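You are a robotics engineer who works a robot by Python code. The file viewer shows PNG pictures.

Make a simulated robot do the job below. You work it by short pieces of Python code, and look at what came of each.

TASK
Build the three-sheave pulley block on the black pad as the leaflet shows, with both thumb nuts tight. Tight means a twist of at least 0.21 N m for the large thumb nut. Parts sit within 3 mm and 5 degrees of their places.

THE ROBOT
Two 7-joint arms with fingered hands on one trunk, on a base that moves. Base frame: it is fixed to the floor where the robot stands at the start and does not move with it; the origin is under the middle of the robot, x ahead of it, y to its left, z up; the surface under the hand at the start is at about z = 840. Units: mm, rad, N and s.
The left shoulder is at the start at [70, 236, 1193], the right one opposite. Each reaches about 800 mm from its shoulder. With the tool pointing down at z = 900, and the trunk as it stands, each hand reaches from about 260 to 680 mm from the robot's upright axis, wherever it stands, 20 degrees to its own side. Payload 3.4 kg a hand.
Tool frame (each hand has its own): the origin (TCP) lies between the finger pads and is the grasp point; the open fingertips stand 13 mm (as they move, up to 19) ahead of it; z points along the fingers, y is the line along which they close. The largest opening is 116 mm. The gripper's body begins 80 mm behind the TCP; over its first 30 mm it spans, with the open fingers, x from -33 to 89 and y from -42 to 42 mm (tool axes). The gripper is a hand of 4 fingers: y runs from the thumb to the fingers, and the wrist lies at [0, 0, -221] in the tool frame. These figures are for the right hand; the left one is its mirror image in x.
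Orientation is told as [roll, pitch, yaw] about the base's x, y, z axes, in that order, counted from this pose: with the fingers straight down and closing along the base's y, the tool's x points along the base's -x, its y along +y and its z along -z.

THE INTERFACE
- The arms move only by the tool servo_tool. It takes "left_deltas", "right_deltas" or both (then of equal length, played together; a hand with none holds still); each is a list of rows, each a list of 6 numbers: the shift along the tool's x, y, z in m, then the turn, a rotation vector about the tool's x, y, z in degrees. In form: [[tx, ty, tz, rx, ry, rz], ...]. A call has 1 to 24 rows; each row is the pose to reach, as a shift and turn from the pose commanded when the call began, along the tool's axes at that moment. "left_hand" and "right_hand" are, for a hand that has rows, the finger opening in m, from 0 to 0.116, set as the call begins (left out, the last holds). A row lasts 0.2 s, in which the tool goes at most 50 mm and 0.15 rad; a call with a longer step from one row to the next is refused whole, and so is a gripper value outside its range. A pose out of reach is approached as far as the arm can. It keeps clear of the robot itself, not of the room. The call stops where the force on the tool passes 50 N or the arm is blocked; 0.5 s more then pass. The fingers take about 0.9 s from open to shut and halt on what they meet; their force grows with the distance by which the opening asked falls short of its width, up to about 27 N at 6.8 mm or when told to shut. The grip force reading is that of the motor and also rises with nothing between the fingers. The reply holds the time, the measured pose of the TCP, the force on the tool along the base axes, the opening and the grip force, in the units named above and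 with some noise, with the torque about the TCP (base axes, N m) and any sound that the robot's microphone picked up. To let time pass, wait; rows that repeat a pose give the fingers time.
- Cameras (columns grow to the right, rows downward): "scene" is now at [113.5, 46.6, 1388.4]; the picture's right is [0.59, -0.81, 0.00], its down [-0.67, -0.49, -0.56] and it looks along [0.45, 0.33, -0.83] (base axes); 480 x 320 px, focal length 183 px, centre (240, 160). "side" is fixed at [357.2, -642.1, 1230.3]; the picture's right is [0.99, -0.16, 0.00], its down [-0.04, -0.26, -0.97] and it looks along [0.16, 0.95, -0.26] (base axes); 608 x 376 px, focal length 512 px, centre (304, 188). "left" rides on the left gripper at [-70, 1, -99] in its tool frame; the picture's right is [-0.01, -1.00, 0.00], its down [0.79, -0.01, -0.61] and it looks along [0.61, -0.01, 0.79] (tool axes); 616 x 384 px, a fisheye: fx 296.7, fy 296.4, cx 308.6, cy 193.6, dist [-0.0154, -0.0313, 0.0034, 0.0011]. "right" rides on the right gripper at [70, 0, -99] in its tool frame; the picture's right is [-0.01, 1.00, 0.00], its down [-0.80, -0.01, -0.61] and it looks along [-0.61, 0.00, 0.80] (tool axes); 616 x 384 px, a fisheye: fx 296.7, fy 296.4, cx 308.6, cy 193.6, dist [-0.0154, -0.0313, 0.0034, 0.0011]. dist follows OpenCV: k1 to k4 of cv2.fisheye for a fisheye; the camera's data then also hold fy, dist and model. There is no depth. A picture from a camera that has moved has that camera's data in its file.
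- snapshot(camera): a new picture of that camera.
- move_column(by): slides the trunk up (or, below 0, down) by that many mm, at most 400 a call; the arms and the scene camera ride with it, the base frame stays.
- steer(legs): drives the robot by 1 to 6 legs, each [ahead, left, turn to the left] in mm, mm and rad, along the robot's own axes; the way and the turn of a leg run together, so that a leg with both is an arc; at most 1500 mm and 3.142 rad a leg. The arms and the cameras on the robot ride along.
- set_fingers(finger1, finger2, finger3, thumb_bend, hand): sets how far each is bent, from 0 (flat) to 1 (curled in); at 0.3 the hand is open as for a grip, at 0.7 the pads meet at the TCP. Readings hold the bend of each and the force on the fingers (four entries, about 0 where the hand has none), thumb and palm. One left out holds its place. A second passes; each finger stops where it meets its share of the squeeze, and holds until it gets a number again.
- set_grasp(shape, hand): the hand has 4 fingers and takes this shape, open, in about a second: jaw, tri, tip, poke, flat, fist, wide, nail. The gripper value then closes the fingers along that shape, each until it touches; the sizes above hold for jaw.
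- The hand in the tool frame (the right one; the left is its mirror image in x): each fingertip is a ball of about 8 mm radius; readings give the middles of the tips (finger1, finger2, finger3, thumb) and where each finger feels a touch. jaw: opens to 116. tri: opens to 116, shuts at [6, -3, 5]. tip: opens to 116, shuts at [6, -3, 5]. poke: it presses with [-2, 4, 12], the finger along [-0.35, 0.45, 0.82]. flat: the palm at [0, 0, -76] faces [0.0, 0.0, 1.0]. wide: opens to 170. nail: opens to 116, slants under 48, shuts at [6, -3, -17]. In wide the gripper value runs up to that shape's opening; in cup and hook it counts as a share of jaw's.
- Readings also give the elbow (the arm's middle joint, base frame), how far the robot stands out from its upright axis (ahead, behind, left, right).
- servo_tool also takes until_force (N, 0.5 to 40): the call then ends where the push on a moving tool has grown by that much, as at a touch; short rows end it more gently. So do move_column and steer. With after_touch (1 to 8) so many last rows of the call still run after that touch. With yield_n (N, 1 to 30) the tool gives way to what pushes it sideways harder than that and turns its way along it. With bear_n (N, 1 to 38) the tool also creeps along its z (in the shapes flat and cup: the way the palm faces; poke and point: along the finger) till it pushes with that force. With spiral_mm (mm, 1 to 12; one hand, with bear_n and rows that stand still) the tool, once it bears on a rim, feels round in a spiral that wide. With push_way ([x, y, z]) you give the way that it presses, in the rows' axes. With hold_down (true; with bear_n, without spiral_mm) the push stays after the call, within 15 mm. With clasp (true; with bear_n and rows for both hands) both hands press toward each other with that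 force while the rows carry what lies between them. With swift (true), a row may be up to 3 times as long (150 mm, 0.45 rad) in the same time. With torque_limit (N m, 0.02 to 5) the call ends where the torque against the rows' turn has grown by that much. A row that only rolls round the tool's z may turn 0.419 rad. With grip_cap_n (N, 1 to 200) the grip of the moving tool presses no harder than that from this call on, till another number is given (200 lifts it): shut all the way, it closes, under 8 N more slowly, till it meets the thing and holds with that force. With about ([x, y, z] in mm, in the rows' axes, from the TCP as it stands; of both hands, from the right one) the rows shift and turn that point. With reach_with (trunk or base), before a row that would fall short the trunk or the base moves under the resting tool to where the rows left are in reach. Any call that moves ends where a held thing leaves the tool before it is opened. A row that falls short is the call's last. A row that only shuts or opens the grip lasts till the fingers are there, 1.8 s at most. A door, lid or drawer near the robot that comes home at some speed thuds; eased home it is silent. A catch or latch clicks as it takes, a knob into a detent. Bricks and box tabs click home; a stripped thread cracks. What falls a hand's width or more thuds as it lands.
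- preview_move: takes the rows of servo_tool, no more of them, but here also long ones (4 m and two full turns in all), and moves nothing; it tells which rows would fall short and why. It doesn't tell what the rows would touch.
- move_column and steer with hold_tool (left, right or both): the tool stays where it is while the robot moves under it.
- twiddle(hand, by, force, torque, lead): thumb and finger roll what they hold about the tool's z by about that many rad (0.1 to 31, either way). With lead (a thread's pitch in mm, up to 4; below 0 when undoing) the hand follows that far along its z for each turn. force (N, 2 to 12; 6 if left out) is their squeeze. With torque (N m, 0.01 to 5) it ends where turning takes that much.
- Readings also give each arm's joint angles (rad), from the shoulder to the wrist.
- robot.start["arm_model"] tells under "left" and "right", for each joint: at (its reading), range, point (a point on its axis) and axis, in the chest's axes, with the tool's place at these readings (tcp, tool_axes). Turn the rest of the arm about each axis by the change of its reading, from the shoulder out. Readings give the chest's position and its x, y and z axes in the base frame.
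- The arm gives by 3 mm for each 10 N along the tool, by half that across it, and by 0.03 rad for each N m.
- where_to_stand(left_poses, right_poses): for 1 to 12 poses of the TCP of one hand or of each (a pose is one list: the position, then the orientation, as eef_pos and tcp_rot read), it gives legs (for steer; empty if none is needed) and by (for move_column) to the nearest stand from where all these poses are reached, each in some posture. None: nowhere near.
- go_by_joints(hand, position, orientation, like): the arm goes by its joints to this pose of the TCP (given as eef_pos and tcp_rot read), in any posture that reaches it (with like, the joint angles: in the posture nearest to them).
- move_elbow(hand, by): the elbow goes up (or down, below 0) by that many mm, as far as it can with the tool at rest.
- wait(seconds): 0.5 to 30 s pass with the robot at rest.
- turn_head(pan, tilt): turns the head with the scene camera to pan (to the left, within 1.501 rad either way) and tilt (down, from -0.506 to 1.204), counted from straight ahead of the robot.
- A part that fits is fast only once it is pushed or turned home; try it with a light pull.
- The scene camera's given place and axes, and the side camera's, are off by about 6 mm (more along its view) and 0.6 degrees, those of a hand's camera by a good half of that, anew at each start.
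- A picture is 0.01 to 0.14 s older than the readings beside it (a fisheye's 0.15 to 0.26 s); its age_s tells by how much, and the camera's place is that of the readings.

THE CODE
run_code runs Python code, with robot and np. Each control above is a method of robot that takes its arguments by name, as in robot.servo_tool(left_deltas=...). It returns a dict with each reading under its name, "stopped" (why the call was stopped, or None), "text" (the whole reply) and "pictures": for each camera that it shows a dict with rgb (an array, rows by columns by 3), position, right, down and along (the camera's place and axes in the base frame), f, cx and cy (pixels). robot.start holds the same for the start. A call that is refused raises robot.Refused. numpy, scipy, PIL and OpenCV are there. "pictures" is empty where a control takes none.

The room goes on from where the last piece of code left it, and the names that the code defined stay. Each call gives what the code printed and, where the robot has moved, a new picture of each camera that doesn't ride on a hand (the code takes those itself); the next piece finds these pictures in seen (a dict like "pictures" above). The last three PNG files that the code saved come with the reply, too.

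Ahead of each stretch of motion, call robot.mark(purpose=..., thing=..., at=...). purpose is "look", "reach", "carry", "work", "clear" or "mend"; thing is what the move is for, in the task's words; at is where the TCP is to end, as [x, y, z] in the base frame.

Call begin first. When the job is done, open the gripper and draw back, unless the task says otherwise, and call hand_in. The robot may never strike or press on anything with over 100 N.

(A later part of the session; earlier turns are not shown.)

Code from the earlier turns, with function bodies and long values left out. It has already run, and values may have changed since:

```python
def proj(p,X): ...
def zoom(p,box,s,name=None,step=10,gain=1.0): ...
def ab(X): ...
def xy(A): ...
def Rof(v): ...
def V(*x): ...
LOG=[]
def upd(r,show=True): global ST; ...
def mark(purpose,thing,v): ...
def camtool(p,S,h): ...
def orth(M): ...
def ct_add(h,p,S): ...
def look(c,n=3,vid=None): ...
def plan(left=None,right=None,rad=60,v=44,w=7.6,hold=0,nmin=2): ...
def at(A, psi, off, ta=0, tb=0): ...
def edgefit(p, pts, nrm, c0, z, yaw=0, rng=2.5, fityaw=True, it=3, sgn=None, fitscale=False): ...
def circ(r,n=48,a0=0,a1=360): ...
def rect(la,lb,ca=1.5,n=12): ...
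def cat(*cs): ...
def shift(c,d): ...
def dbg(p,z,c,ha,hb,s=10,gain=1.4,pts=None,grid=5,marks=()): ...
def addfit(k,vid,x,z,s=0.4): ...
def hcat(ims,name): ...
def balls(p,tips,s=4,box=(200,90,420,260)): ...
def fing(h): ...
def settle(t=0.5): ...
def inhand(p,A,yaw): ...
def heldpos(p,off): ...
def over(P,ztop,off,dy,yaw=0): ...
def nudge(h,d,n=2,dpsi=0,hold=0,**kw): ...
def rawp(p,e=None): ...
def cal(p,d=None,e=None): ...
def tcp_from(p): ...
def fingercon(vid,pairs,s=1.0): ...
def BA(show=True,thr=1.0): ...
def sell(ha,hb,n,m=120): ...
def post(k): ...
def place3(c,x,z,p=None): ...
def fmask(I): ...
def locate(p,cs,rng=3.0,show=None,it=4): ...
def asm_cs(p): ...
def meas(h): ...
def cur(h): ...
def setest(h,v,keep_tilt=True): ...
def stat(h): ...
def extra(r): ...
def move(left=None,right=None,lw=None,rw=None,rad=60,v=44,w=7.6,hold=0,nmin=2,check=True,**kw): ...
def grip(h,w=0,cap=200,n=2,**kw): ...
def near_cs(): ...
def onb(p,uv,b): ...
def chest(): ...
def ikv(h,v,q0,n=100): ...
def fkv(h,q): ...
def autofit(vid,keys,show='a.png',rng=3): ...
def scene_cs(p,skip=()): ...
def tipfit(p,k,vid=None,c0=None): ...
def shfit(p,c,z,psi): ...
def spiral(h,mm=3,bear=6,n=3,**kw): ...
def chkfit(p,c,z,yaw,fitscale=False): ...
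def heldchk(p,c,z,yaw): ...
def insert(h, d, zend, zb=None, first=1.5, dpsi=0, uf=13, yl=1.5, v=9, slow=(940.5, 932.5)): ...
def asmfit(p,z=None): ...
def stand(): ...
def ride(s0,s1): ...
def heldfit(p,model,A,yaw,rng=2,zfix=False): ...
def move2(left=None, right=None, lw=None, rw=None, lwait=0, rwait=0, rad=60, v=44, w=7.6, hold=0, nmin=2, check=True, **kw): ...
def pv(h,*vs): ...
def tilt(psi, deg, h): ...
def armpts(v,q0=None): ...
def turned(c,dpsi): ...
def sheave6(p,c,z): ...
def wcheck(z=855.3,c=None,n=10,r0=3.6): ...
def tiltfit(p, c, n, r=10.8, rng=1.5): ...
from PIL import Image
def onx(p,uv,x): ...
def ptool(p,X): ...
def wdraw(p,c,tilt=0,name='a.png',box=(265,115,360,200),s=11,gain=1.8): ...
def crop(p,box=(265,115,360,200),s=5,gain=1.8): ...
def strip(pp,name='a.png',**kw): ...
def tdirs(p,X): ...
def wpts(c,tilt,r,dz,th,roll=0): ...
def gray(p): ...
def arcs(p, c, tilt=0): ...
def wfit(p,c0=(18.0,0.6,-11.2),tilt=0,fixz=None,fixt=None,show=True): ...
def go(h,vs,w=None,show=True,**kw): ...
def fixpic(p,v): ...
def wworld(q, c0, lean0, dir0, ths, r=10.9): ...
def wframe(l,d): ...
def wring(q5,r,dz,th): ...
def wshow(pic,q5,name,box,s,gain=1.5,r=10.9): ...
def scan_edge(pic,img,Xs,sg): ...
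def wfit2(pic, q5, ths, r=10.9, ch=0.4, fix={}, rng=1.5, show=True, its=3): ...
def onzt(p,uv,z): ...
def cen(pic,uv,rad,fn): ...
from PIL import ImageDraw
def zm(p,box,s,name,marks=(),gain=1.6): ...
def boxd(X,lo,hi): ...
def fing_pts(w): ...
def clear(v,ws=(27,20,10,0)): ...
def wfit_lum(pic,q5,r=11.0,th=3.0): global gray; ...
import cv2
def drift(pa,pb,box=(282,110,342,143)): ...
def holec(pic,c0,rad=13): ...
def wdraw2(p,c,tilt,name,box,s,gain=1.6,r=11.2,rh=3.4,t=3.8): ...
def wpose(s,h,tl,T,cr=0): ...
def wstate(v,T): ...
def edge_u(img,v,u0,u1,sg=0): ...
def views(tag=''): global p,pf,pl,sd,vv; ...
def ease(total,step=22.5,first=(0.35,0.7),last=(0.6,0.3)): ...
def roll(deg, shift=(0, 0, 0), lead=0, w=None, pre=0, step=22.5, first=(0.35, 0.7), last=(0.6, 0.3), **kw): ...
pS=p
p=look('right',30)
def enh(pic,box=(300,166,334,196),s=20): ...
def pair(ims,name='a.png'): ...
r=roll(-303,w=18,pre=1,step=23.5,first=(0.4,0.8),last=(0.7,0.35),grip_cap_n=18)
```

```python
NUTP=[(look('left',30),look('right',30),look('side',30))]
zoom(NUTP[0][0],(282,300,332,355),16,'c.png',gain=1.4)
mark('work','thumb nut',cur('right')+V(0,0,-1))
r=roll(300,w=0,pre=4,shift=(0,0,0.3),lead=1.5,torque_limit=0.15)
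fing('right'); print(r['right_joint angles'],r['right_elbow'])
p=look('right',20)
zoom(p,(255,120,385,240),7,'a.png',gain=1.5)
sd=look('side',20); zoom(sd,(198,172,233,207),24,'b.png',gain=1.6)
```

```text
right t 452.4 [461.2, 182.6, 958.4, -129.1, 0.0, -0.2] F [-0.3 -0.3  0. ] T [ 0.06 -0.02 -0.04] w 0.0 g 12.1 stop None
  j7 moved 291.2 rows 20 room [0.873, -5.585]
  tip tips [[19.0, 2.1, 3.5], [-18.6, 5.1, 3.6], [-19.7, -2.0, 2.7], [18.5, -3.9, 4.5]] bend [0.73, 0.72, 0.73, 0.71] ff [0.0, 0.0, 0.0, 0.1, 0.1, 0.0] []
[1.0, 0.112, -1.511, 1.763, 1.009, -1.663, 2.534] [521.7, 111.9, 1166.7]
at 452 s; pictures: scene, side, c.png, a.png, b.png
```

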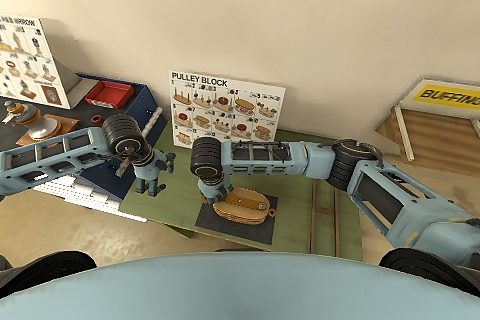

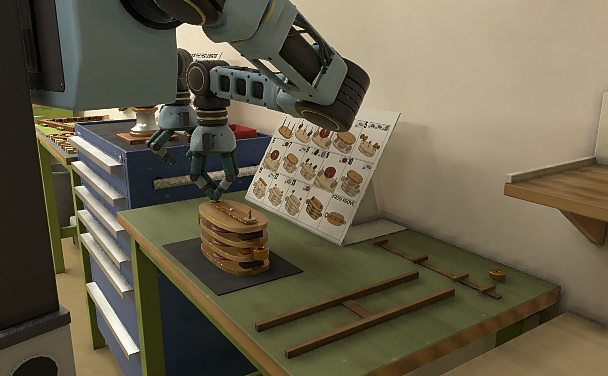

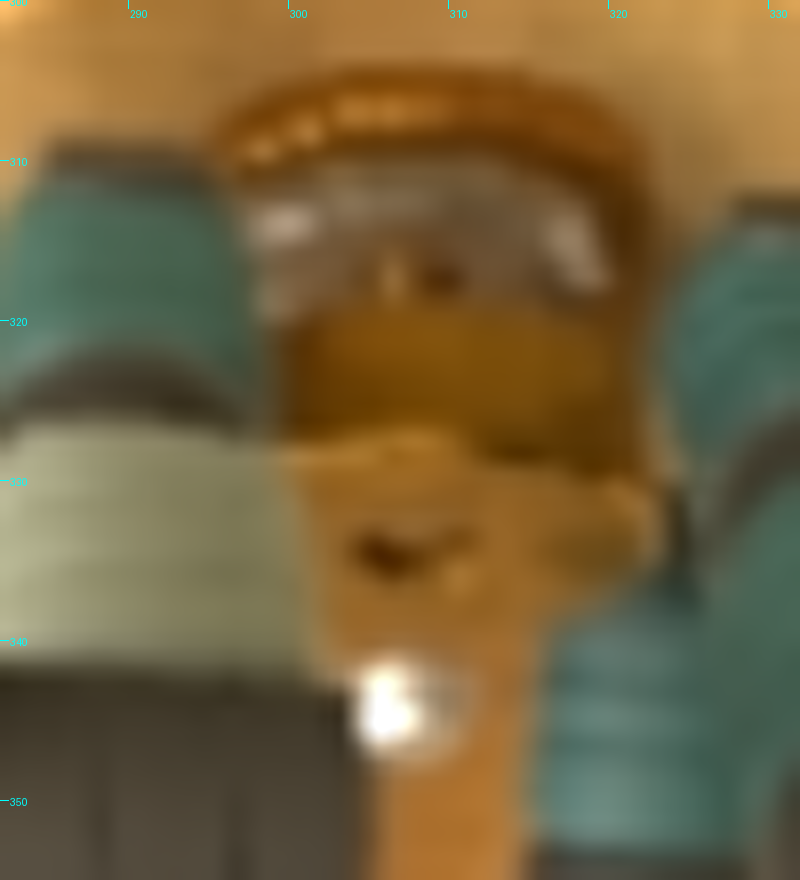

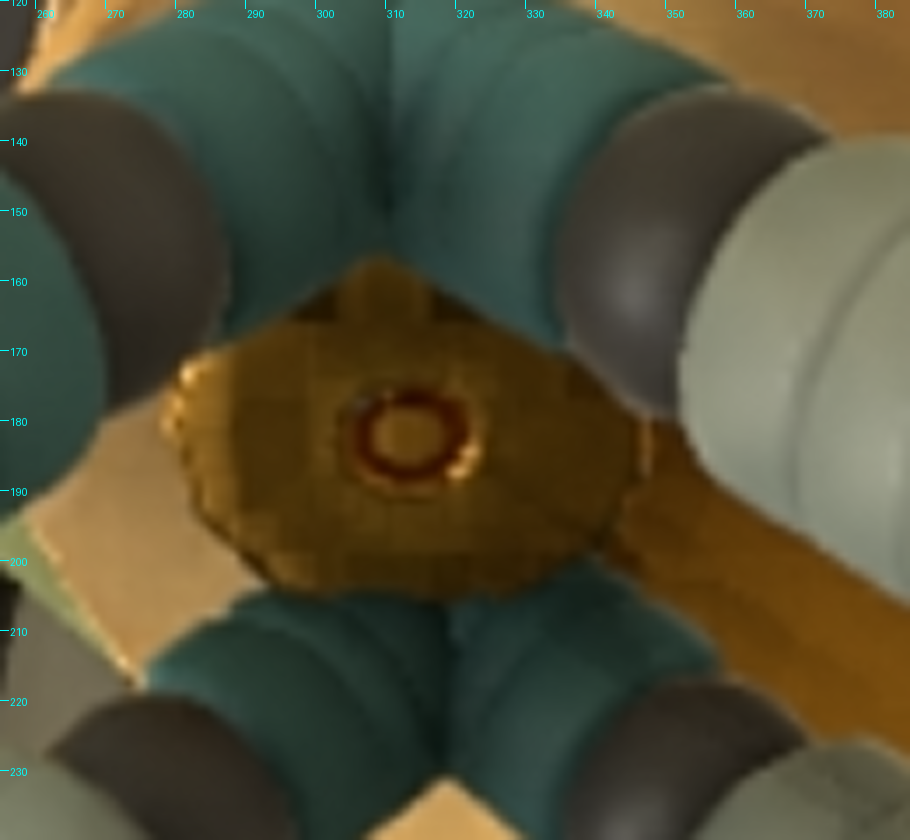

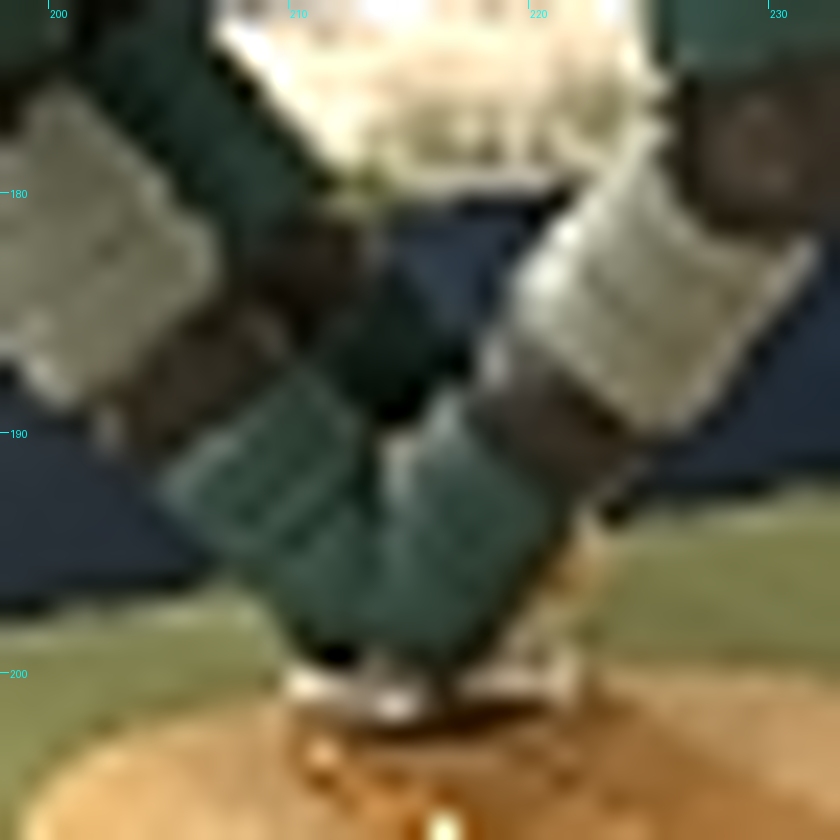

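```python
def cycle(deg=300,shift=(0,0,0.0),lead=1.8,tl=0.14):
    global p
    mark('work','thumb nut',cur('right'))
    r=roll(-deg,w=18,pre=1,step=23.5,first=(0.4,0.8),last=(0.7,0.35))
    NUTP.append((look('left',30),look('right',30),look('side',30)))
    mark('work','thumb nut',cur('right')+V(0,0,-1.5))
    r=roll(deg,w=0,pre=3,shift=shift,lead=lead,torque_limit=tl)
    p=look('right',20)
    return r
r=cycle(); fing('right')
strip([x[0] for x in NUTP[-3:]],'c.png',box=(287,300,327,350),s=12,gain=1.4)
strip([NUTP[-2][1],NUTP[-1][1],p],'a.png',box=(275,130,352,215),s=6,gain=1.4)
```

```text
right t 456.9 [460.1, 181.8, 957.8, 171.2, 0.1, 0.1] F [-0.8  0.2 -0.1] T [-0.01  0.03  0.01] w 17.8 g 0.2 stop None
  j7 moved -291.0 rows 16 room [6.109, -0.349]
right t 461.7 [461.9, 181.6, 956.8, -129.0, 0.0, -0.3] F [ 0.1 -0.4  0.2] T [ 0.01 -0.02 -0.01] w 0.1 g 12.6 stop None
  j7 moved 291.0 rows 19 room [0.873, -5.585]
  tip tips [[18.9, 4.6, 4.3], [-18.8, 4.6, 3.9], [-19.0, -2.6, 3.2], [19.0, -6.4, 3.7]] bend [0.72, 0.72, 0.73, 0.72] ff [0.0, 0.0, 0.0, 0.1, 0.1, 0.0] []
at 462 s; pictures: scene, side, c.png, a.png
```

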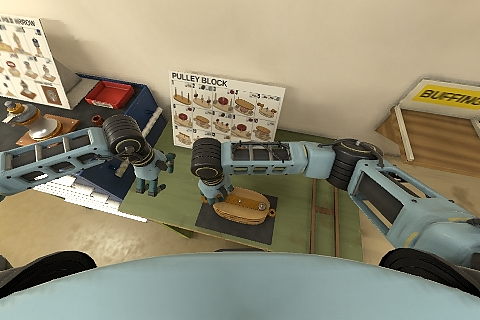

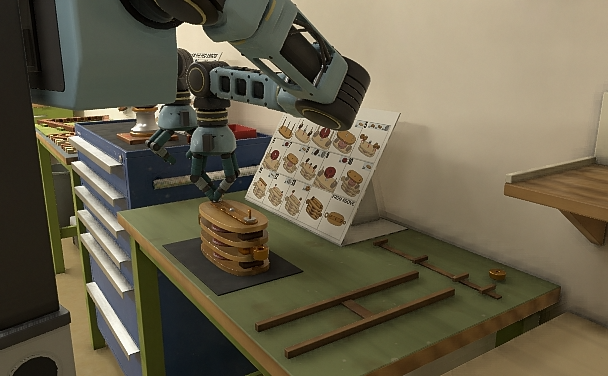

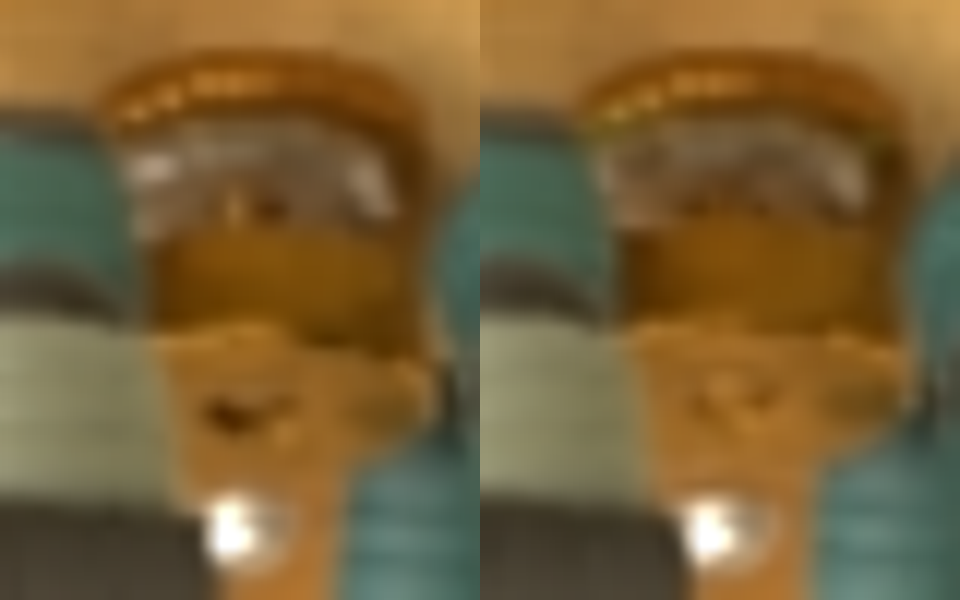

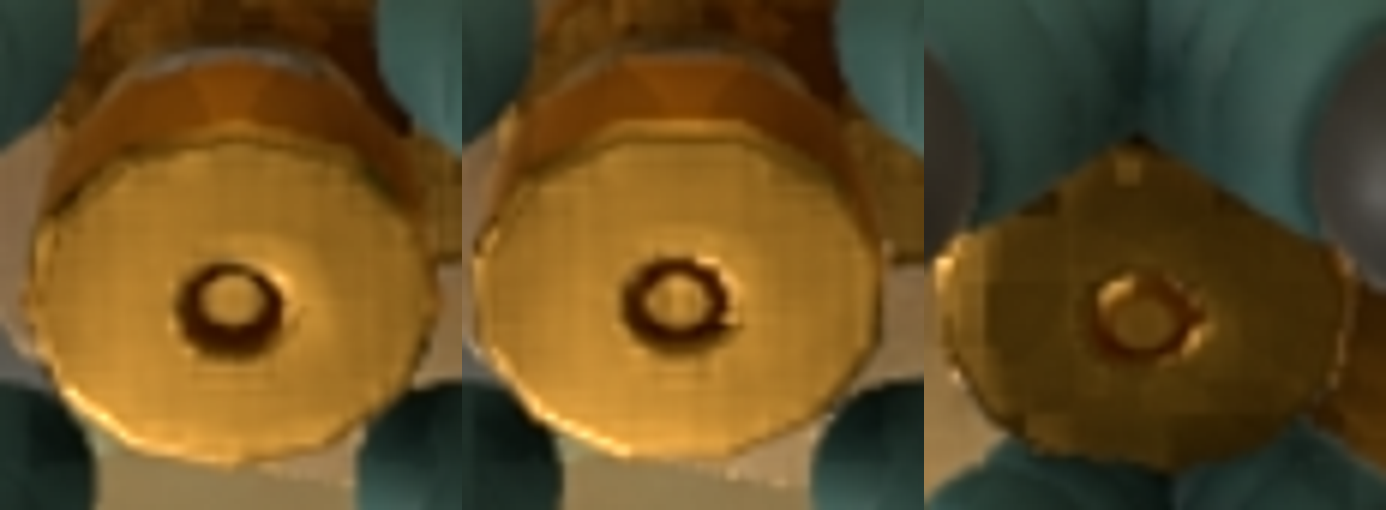

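```python
for i in range(2):
    r=cycle(deg=305,lead=1.35)
    if r['stopped']: break
fing('right')
strip([x[0] for x in NUTP[-4:]],'c.png',box=(290,300,325,345),s=10,gain=1.4)
strip([NUTP[-2][1],NUTP[-1][1],p],'a.png',box=(275,130,352,215),s=6,gain=1.4)
```

```text
right t 466.1 [460.4, 181.8, 956.7, 176.2, -0.0, -0.2] F [-0.4 -0.  -1.3] T [-0.03 -0.03  0.01] w 18.6 g 0.0 stop None
  j7 moved -296.1 rows 16 room [6.109, -0.349]
right t 470.8 [461.3, 182.1, 955.6, -129.0, 0.1, -0.3] F [ 0.4  0.1 -0.1] T [0.01 0.03 0.01] w 0.0 g 12.2 stop None
  j7 moved 296.6 rows 19 room [0.873, -5.585]
right t 475.2 [460.5, 181.9, 956.2, 176.0, -0.0, -0.3] F [0.6 0.1 0. ] T [-0.03 -0.04  0.03] w 18.1 g 0.1 stop None
  j7 moved -296.6 rows 16 room [6.109, -0.349]
right t 480.1 [462.4, 181.2, 955.1, -128.9, 0.2, -0.2] F [-0.1 -0.4 -0.1] T [-0.   -0.03  0.09] w 0.0 g 18.1 stop None
  j7 moved 296.5 rows 19 room [0.873, -5.585]
  tip tips [[18.4, 5.1, 3.0], [-18.6, 6.0, 4.4], [-19.1, -4.1, 3.1], [19.0, -5.5, 4.1]] bend [0.72, 0.71, 0.72, 0.72] ff [0.0, 0.0, 0.0, 0.0, 0.0, 0.1] []
at 480 s; pictures: scene, side, c.png, a.png
```

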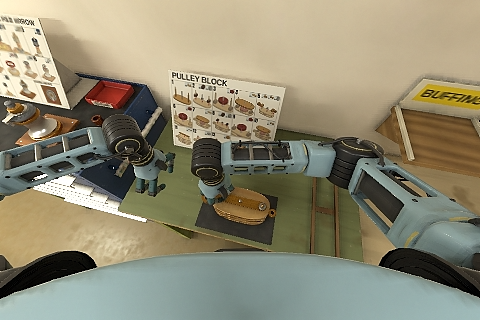

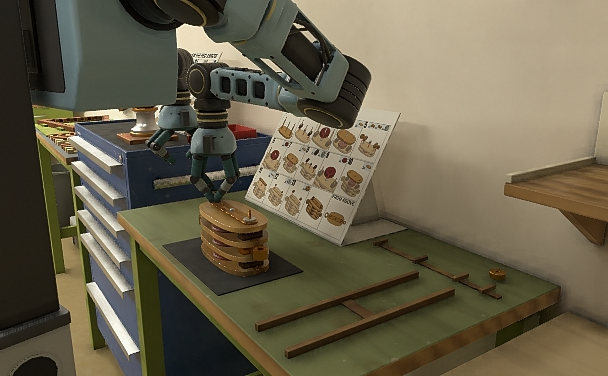

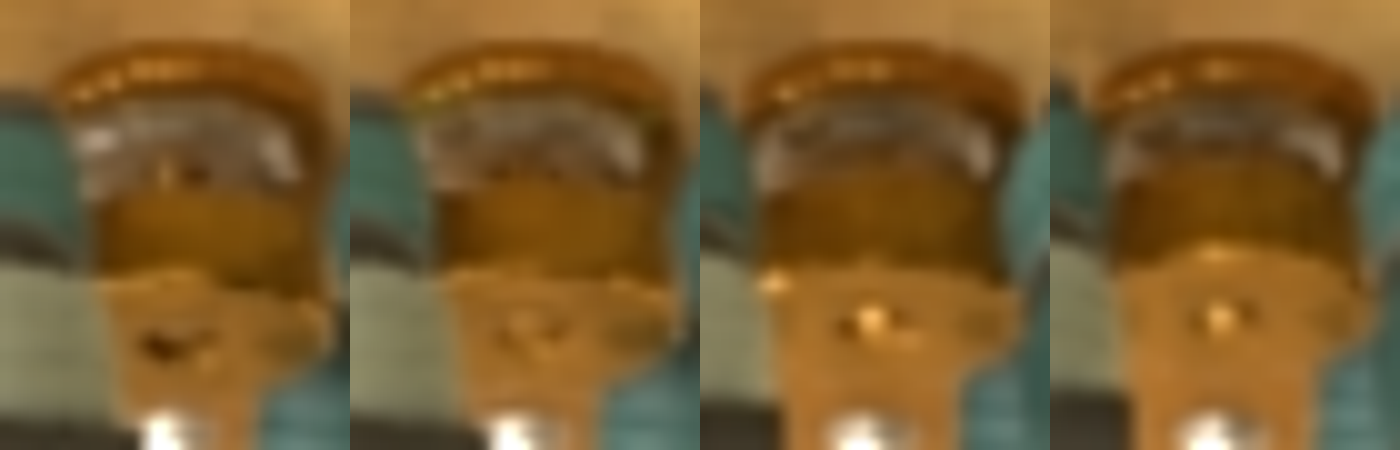

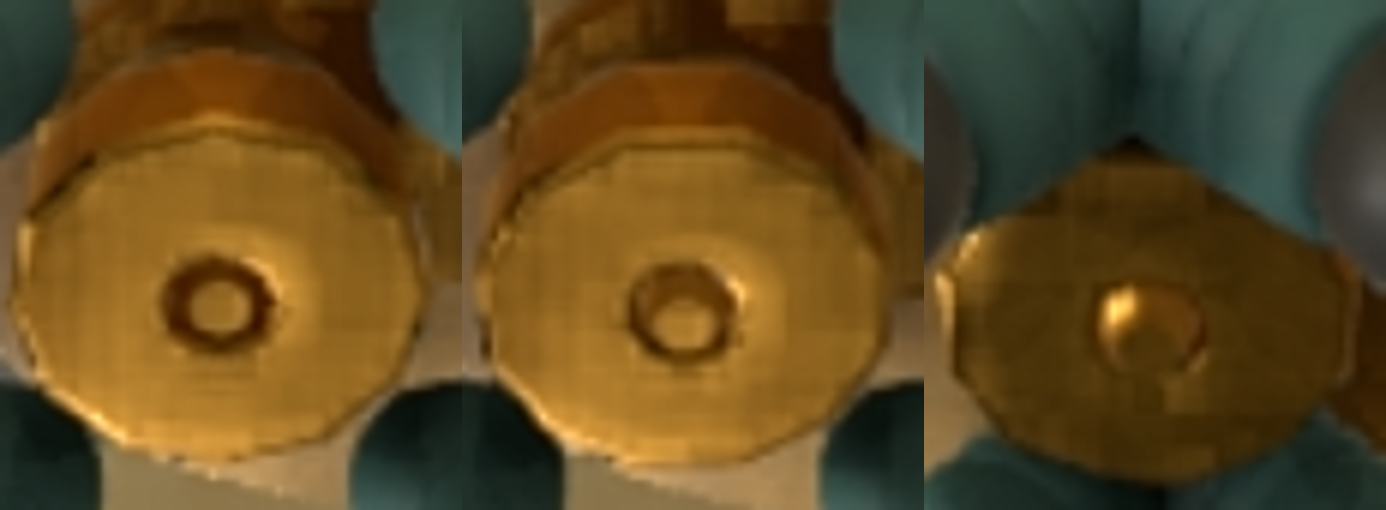

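```python
r=robot.wait(seconds=0.6); upd(r,False); stat('right'); print(r['right_ft_torque'],r['right_ft_force'])
sd=look('side',30); pl=look('left',30)
strip([NUTP[0][2],NUTP[-1][2],sd],'b.png',box=(203,183,229,207),s=18,gain=1.7)
zoom(pl,(282,298,332,350),16,'c.png',gain=1.5)
```

```text
right t 480.7 [462.4, 181.2, 955.0, -128.8, 0.2, -0.2] F [ 0.1 -0.  -0.1] T [0.03 0.01 0.07] w 0.0 g 17.4 stop None
[0.02, 0.02, 0.07] [0.3, 0.3, -1.1]
at 481 s; pictures: scene, side, b.png, c.png
```

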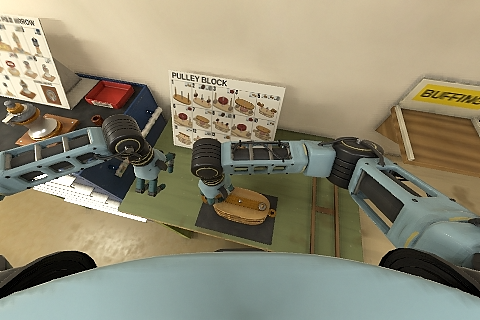

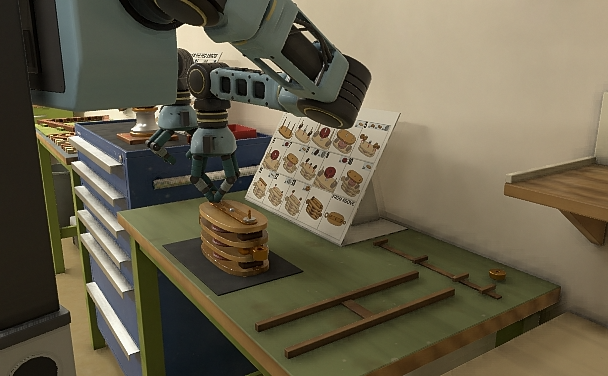

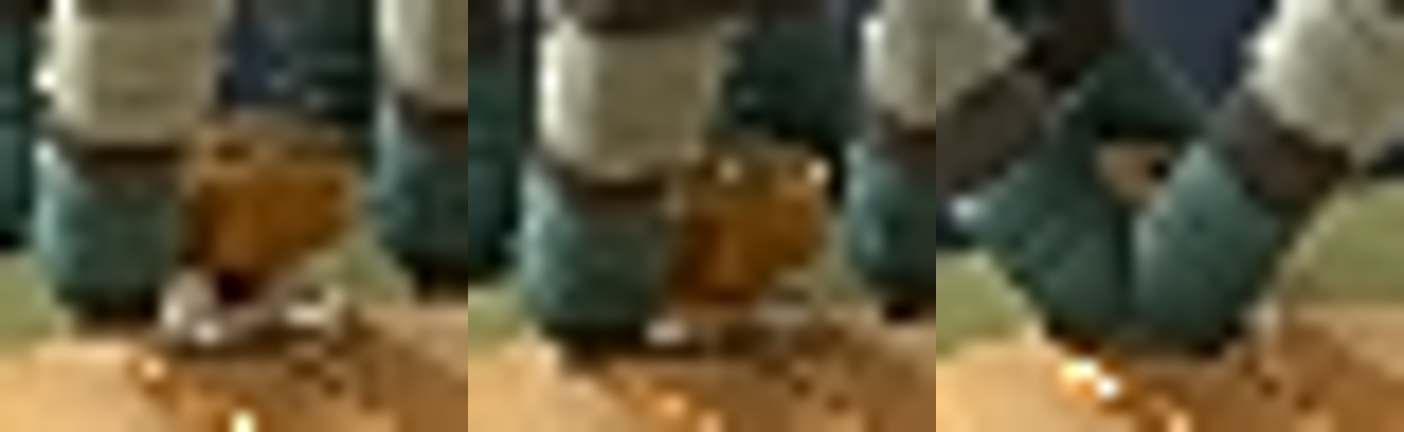

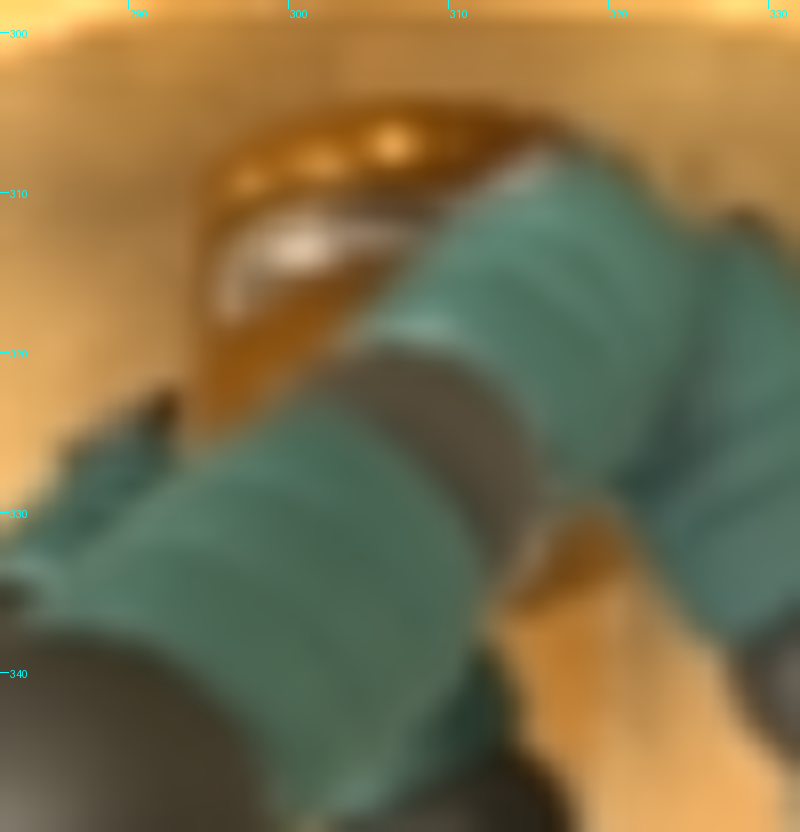

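```python
sd0=look('side',20)
mark('work','thumb nut',cur('right'))
r=roll(20,w=0,pre=3,step=3.5,first=(0.6,),last=(0.8,),torque_limit=0.21,grip_cap_n=200)
fing('right'); print(r['right_ft_torque'],r['right_ft_force'])
sd=look('side',20); p1=look('right',20)
def blockshift(a,b):
    out=[]
    for nm,box in (('left end',(199,222,222,250)),('right end',(240,228,270,272))):
        A=gray(a).mean(2).astype('float32')[box[1]:box[3],box[0]:box[2]]; B=gray(b).mean(2).astype('float32')[box[1]:box[3],box[0]:box[2]]
        try:
            cc,Wm=cv2.findTransformECC(A,B,np.eye(2,3,dtype='float32'),cv2.MOTION_TRANSLATION,(3,100,1e-6),None,1); out.append((nm,round(cc,3),Wm[:,2].round(2).tolist()))
        except Exception as e: out.append((nm,'?'))
    return out
print(blockshift(sd0,sd),blockshift(NUTP[0][2],sd0))
strip([p,p1],'a.png',box=(265,130,362,215),s=7,gain=1.8)
```

```text
right t 483.2 [462.3, 181.3, 955.0, -148.7, -0.1, -0.2] F [ 0.7  0.8 -0.5] T [-0.02 -0.05  0.08] w 0.2 g 27.1 stop None
  j7 moved 18.5 rows 10 room [0.524, -5.934]
  tip tips [[20.1, 4.4, 3.1], [-18.6, 6.0, 4.4], [-19.5, -2.7, 2.8], [19.0, -4.3, 3.2]] bend [0.72, 0.71, 0.72, 0.73] ff [0.1, 0.0, 0.1, 0.1, 0.1, 0.0] []
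[0.0, -0.05, 0.08] [0.3, 1.0, -0.5]
[('left end', 0.881, [-0.5400000214576721, 0.20000000298023224]), ('right end', 0.929, [-0.5799999833106995, 0.20000000298023224])] [('left end', 0.854, [-0.2199999988079071, 0.18000000715255737]), ('right end', 0.906, [-0.4000000059604645, 0.3100000023841858])]
at 483 s; pictures: scene, side, a.png
```

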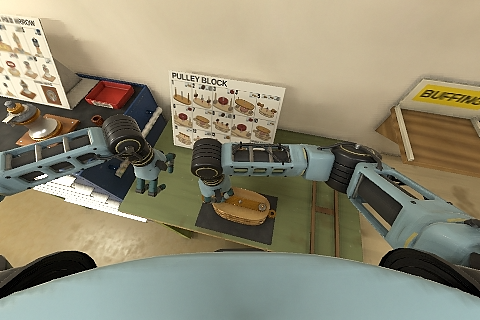

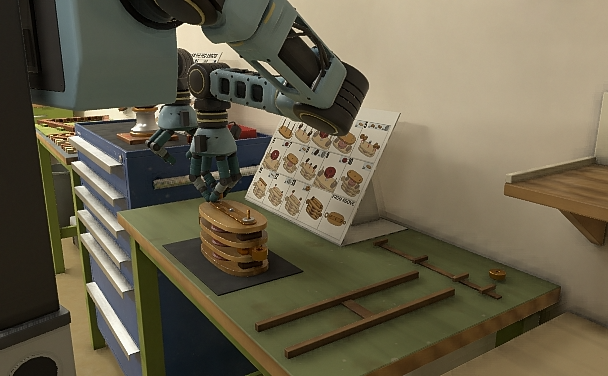

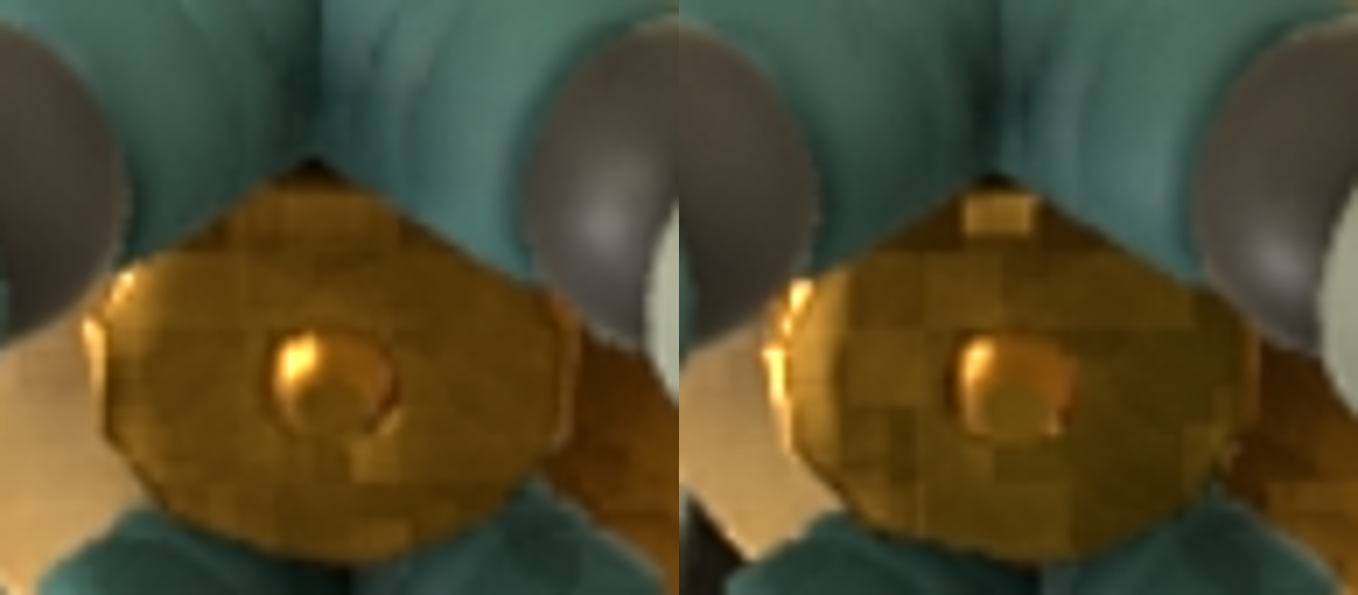

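```python
def nutview(pic,z=0.0,s=14,R_=17):
    P,R=tcp_from(pic); n=int(2*R_*s)
    xs=np.linspace(R_,-R_,n); ys=np.linspace(-R_,R_,n)+1.2
    g=np.linspace(0,n-1,9).astype(int)
    from scipy.interpolate import RectBivariateSpline
    U=np.array([[proj(pic,P+R@np.array([xs[i],ys[j],z])) for j in g] for i in g])
    mu=RectBivariateSpline(g,g,U[...,0])(np.arange(n),np.arange(n)).astype('float32'); mv=RectBivariateSpline(g,g,U[...,1])(np.arange(n),np.arange(n)).astype('float32')
    o=cv2.remap(gray(pic).astype('float32'),mu,mv,cv2.INTER_CUBIC)
    o=255*(np.clip(o,0,255)/255)**0.55
    return Image.fromarray(np.clip(o*1.15,0,255).astype('uint8'))
p1=look('right',40)
pair([nutview(p,s=19),nutview(p1,s=19)])
```

```text
at 483 s; pictures: a.png
```

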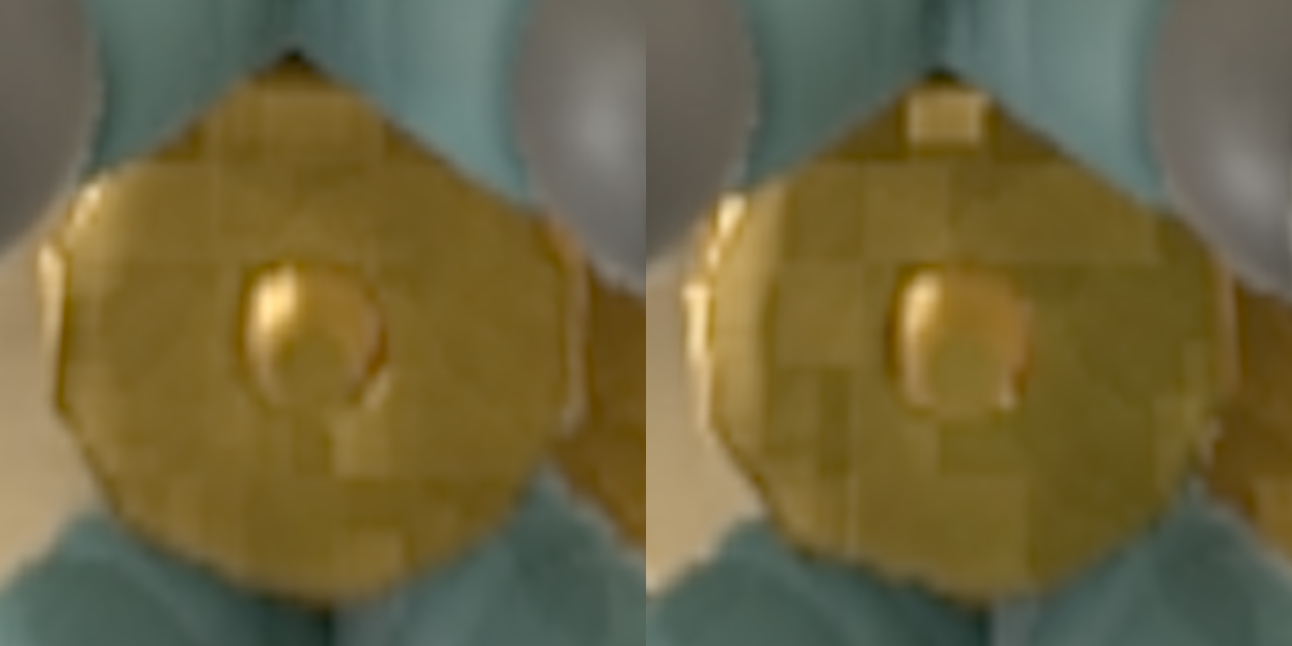

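```python
c_=cur('right'); AXL=c_[:3].copy(); print(c_)
def about_path(AX,ps0,ps1,x0,x1,step=22,first=(0.4,0.8),last=(0.7,0.35),dz=0):
    an=ease(ps1-ps0,step,first,last); fr=an/(ps1-ps0)
    return [at(AX+np.array([0,0,dz*f]),ps0+a,np.array([x0+(x1-x0)*f,0,0])) for a,f in zip(an,fr)]
vs=[c_]+about_path(AXL,c_[3],55,0,19.2,step=20)
mark('work','thumb nut',vs[-1])
try:
    r=go('right',vs,w=41)
except robot.Refused as e: print(e)
fing('right')
p=look('right',20); zoom(p,(235,95,395,235),7,'a.png',gain=1.4)
pl=look('left',20); zoom(pl,(282,298,332,350),16,'c.png',gain=1.5)
```

```text
[ 461.2   183.82  952.19 -149.      0.      0.  ]
row 4 steps farther than a row can; nothing moved
  tip tips [[20.1, 4.4, 3.1], [-18.6, 6.0, 4.4], [-19.5, -2.7, 2.8], [19.0, -4.3, 3.2]] bend [0.72, 0.71, 0.72, 0.73] ff [0.1, 0.0, 0.1, 0.1, 0.1, 0.0] []
at 483 s; pictures: scene, side, a.png, c.png
```

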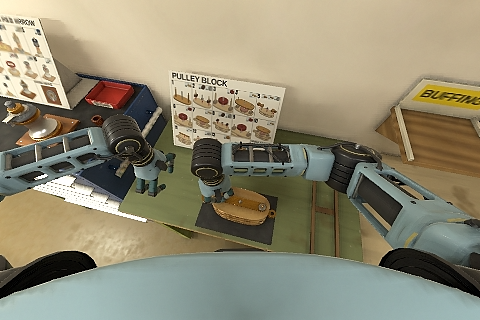

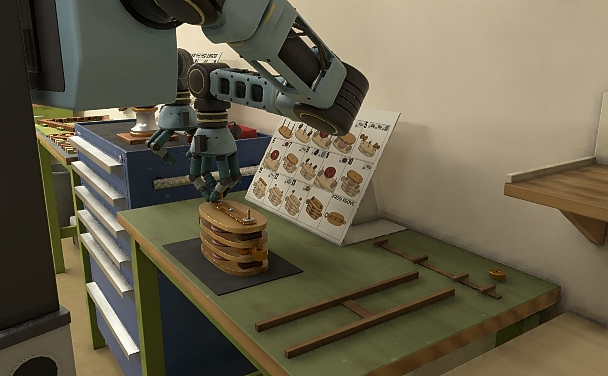

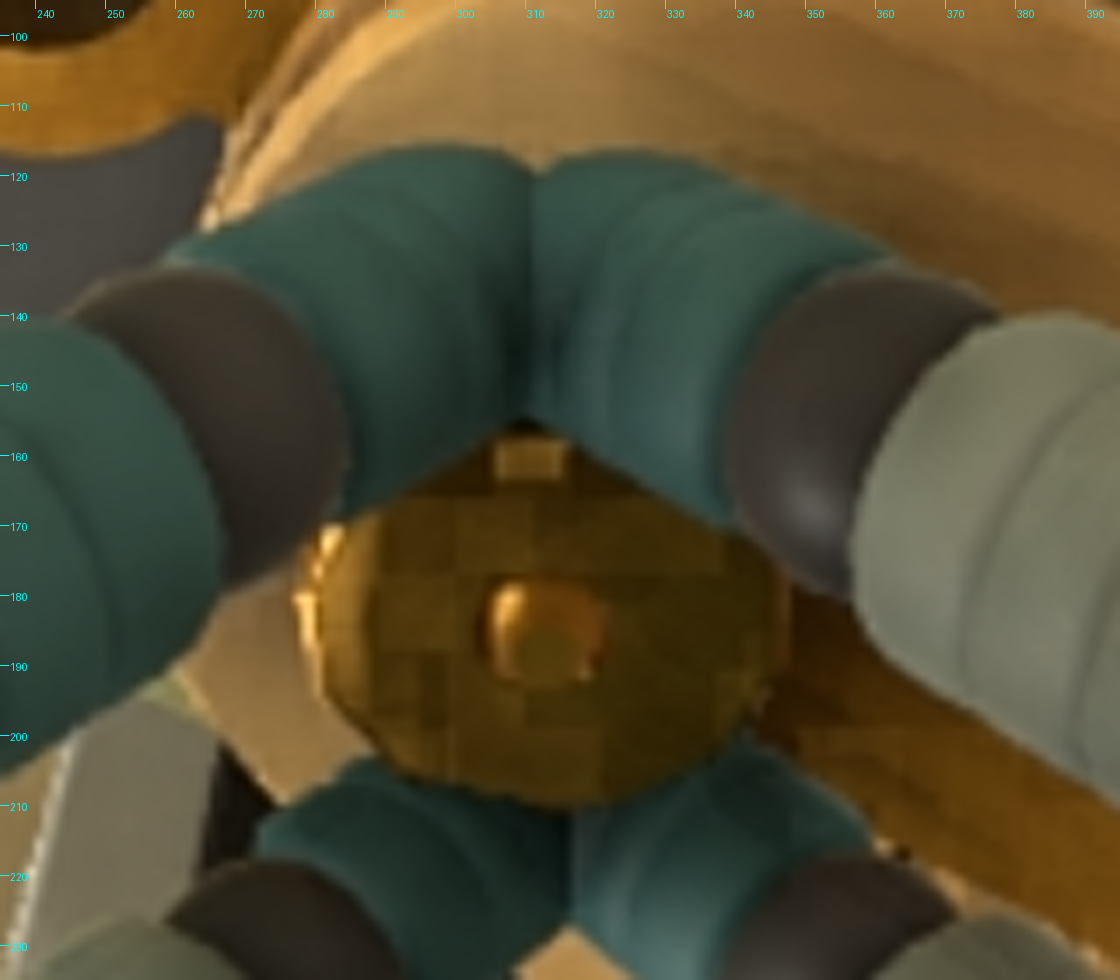

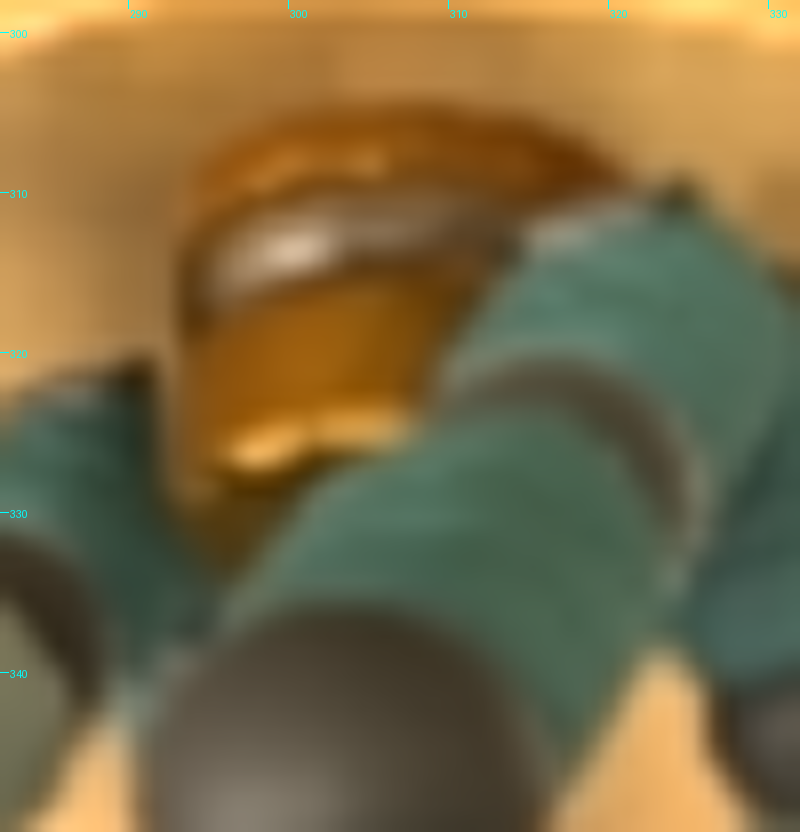

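```python
def windback(AX,ps1,x1,w=41,dz=0,**kw):
    c_=cur('right'); ps0=c_[3]; tot=ps1-ps0
    an=ease(tot-12,22.5,(0.4,0.8),(0.7,))
    vs=[c_]+[V(*c_[:3],ps0+a) for a in an]
    for a,f in ((tot-4,0.3),(tot,0.75),(tot,1.0)):
        e=at(AX+np.array([0,0,dz]),ps0+a,np.array([x1,0,0])); vs.append(V(*(c_[:3]+(e[:3]-c_[:3])*f),ps0+a))
    mark('work','thumb nut',vs[-1])
    return go('right',vs,w=w,**kw)
r=windback(AXL,55,19.2,dz=0.3)
fing('right')
p=look('right',20); zoom(p,(235,95,395,235),7,'a.png',gain=1.4)
pl=look('left',20); zoom(pl,(282,298,332,350),16,'c.png',gain=1.5)
sd0=look('side',20); zoom(sd0,(198,175,233,210),24,'b.png',gain=1.6)
```

```text
right t 487.1 [470.3, 198.6, 955.2, 55.2, -0.1, -0.1] F [0.7 0.3 0.2] T [0.02 0.02 0.02] w 41.4 g 0.1 stop None
  tip tips [[18.4, 28.7, 3.8], [-19.2, 27.5, 4.4], [-19.9, -29.2, 4.8], [18.3, -28.2, 5.2]] bend [0.56, 0.56, 0.56, 0.56] ff [0.1, 0.1, 0.0, 0.0, 0.1, 0.0] []
at 487 s; pictures: scene, side, a.png, c.png, b.png
```

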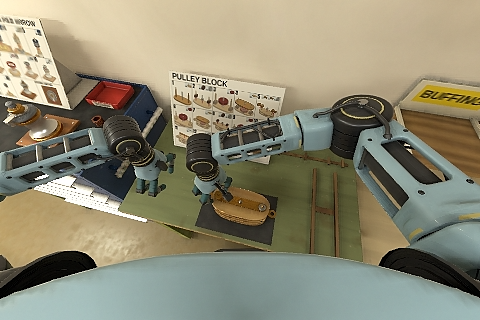

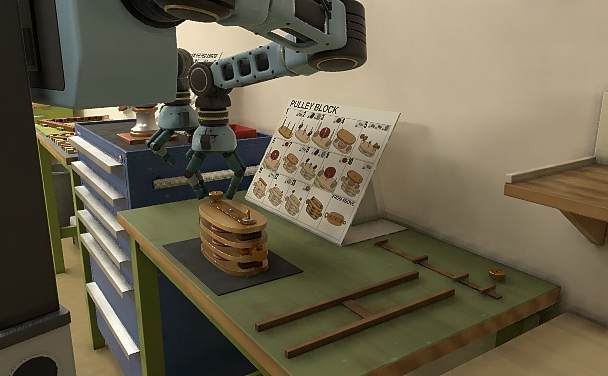

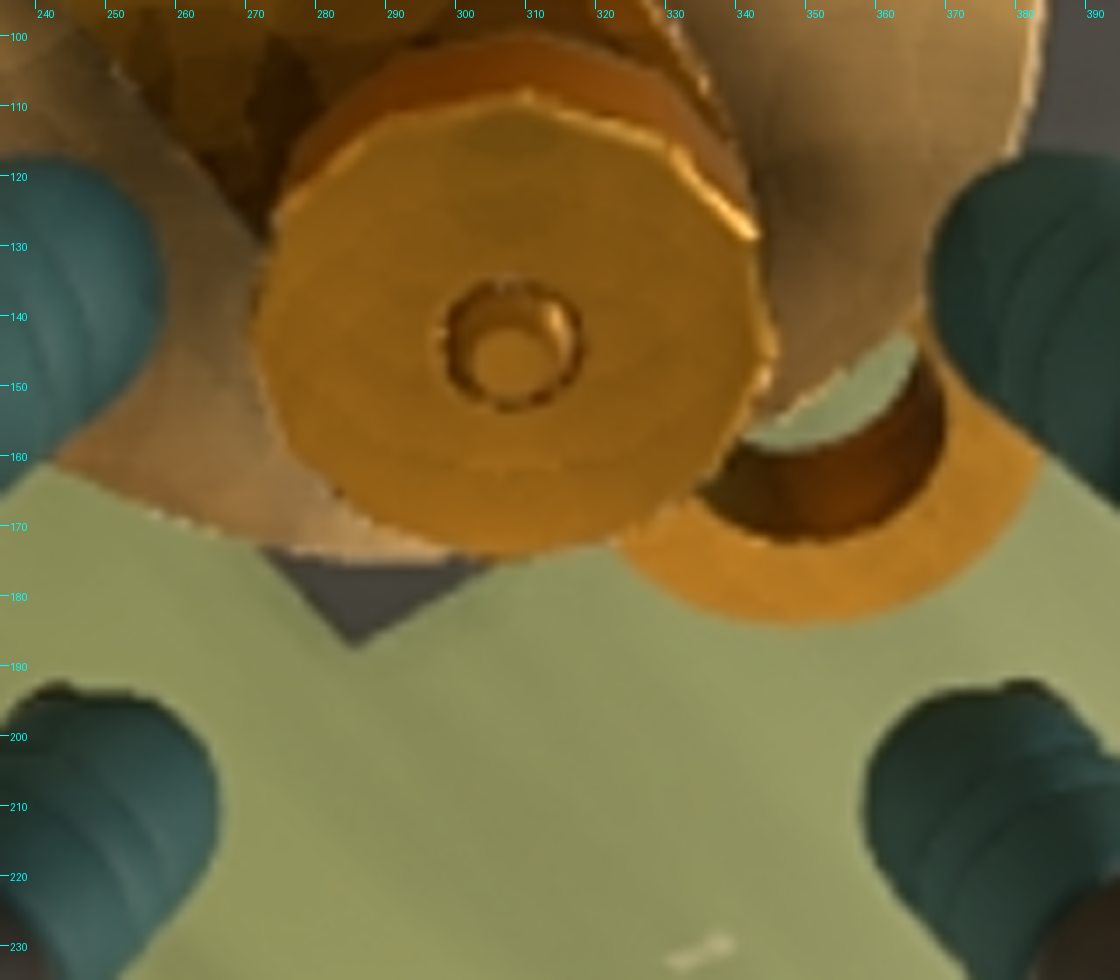

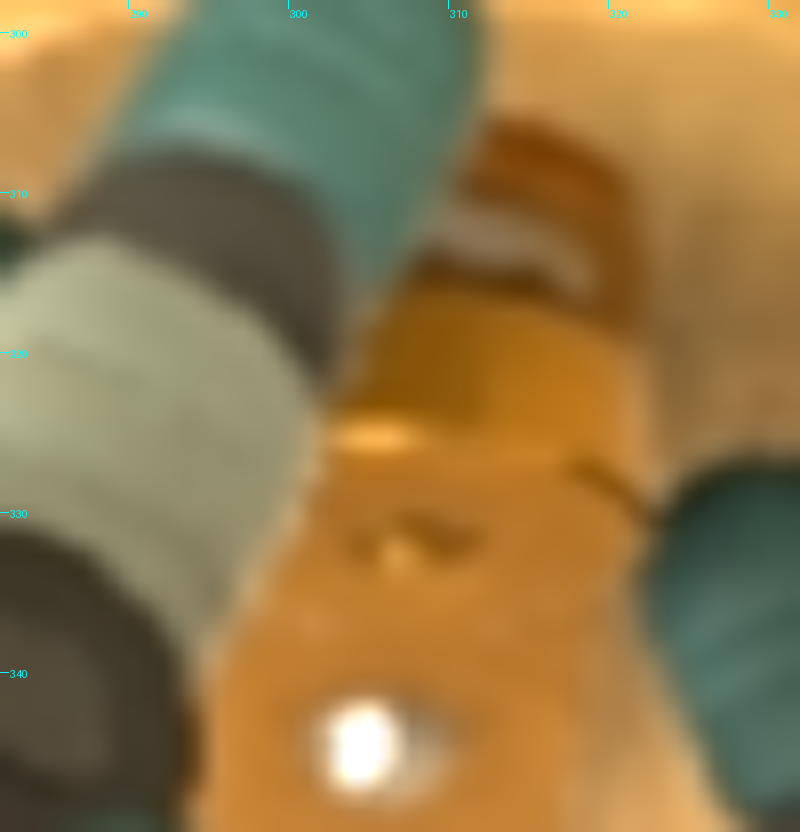

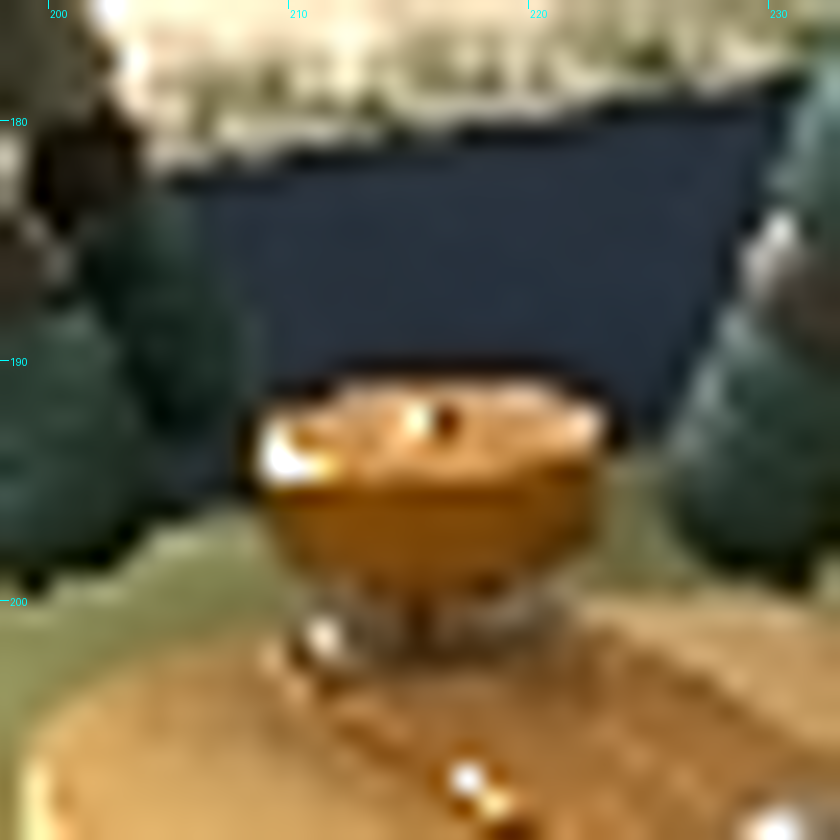

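```python
c_=cur('right'); ni=onzt(p,(308,143.8),0.5); print(ni)
d=ab(xy(c_[:3])+Rof(c_)@np.array([ni[0]-19.0,ni[1]-1.1,0]))-c_[:3]; print(d)
t1=c_+V(d[0],d[1],0)
mark('work','thumb nut',t1)
go('right',[t1]*6,w=0,grip_cap_n=200); fing('right')
def tnut(r,off=(19.0,0,0)):
    c=cur('right'); rr=Rof(c)@np.array(off)/1000
    return float((np.array(r['right_ft_torque'])-np.cross(rr,np.array(r['right_ft_force'])))[2])
print('T about nut',tnut(LOG[-1]))
p=look('right',20); zoom(p,(235,95,395,235),7,'a.png',gain=1.4)
```

```text
[17.79 -0.8   0.5 ]
[ 2.25 -0.1   0.  ]
right t 488.8 [471.6, 198.1, 955.6, 55.2, -0.0, -0.0] F [ 0.   0.3 -0. ] T [-0.01  0.04 -0.01] w 16.0 g 14.4 stop None
  tip tips [[18.8, 22.2, 4.6], [-18.5, 6.5, 4.9], [-18.7, -7.0, 4.6], [17.8, -21.8, 4.9]] bend [0.6, 0.7, 0.7, 0.61] ff [0.0, 0.0, 0.0, 0.0, 0.1, 0.0] []
T about nut 0.0015985502624551572
at 489 s; pictures: scene, side, a.png
```

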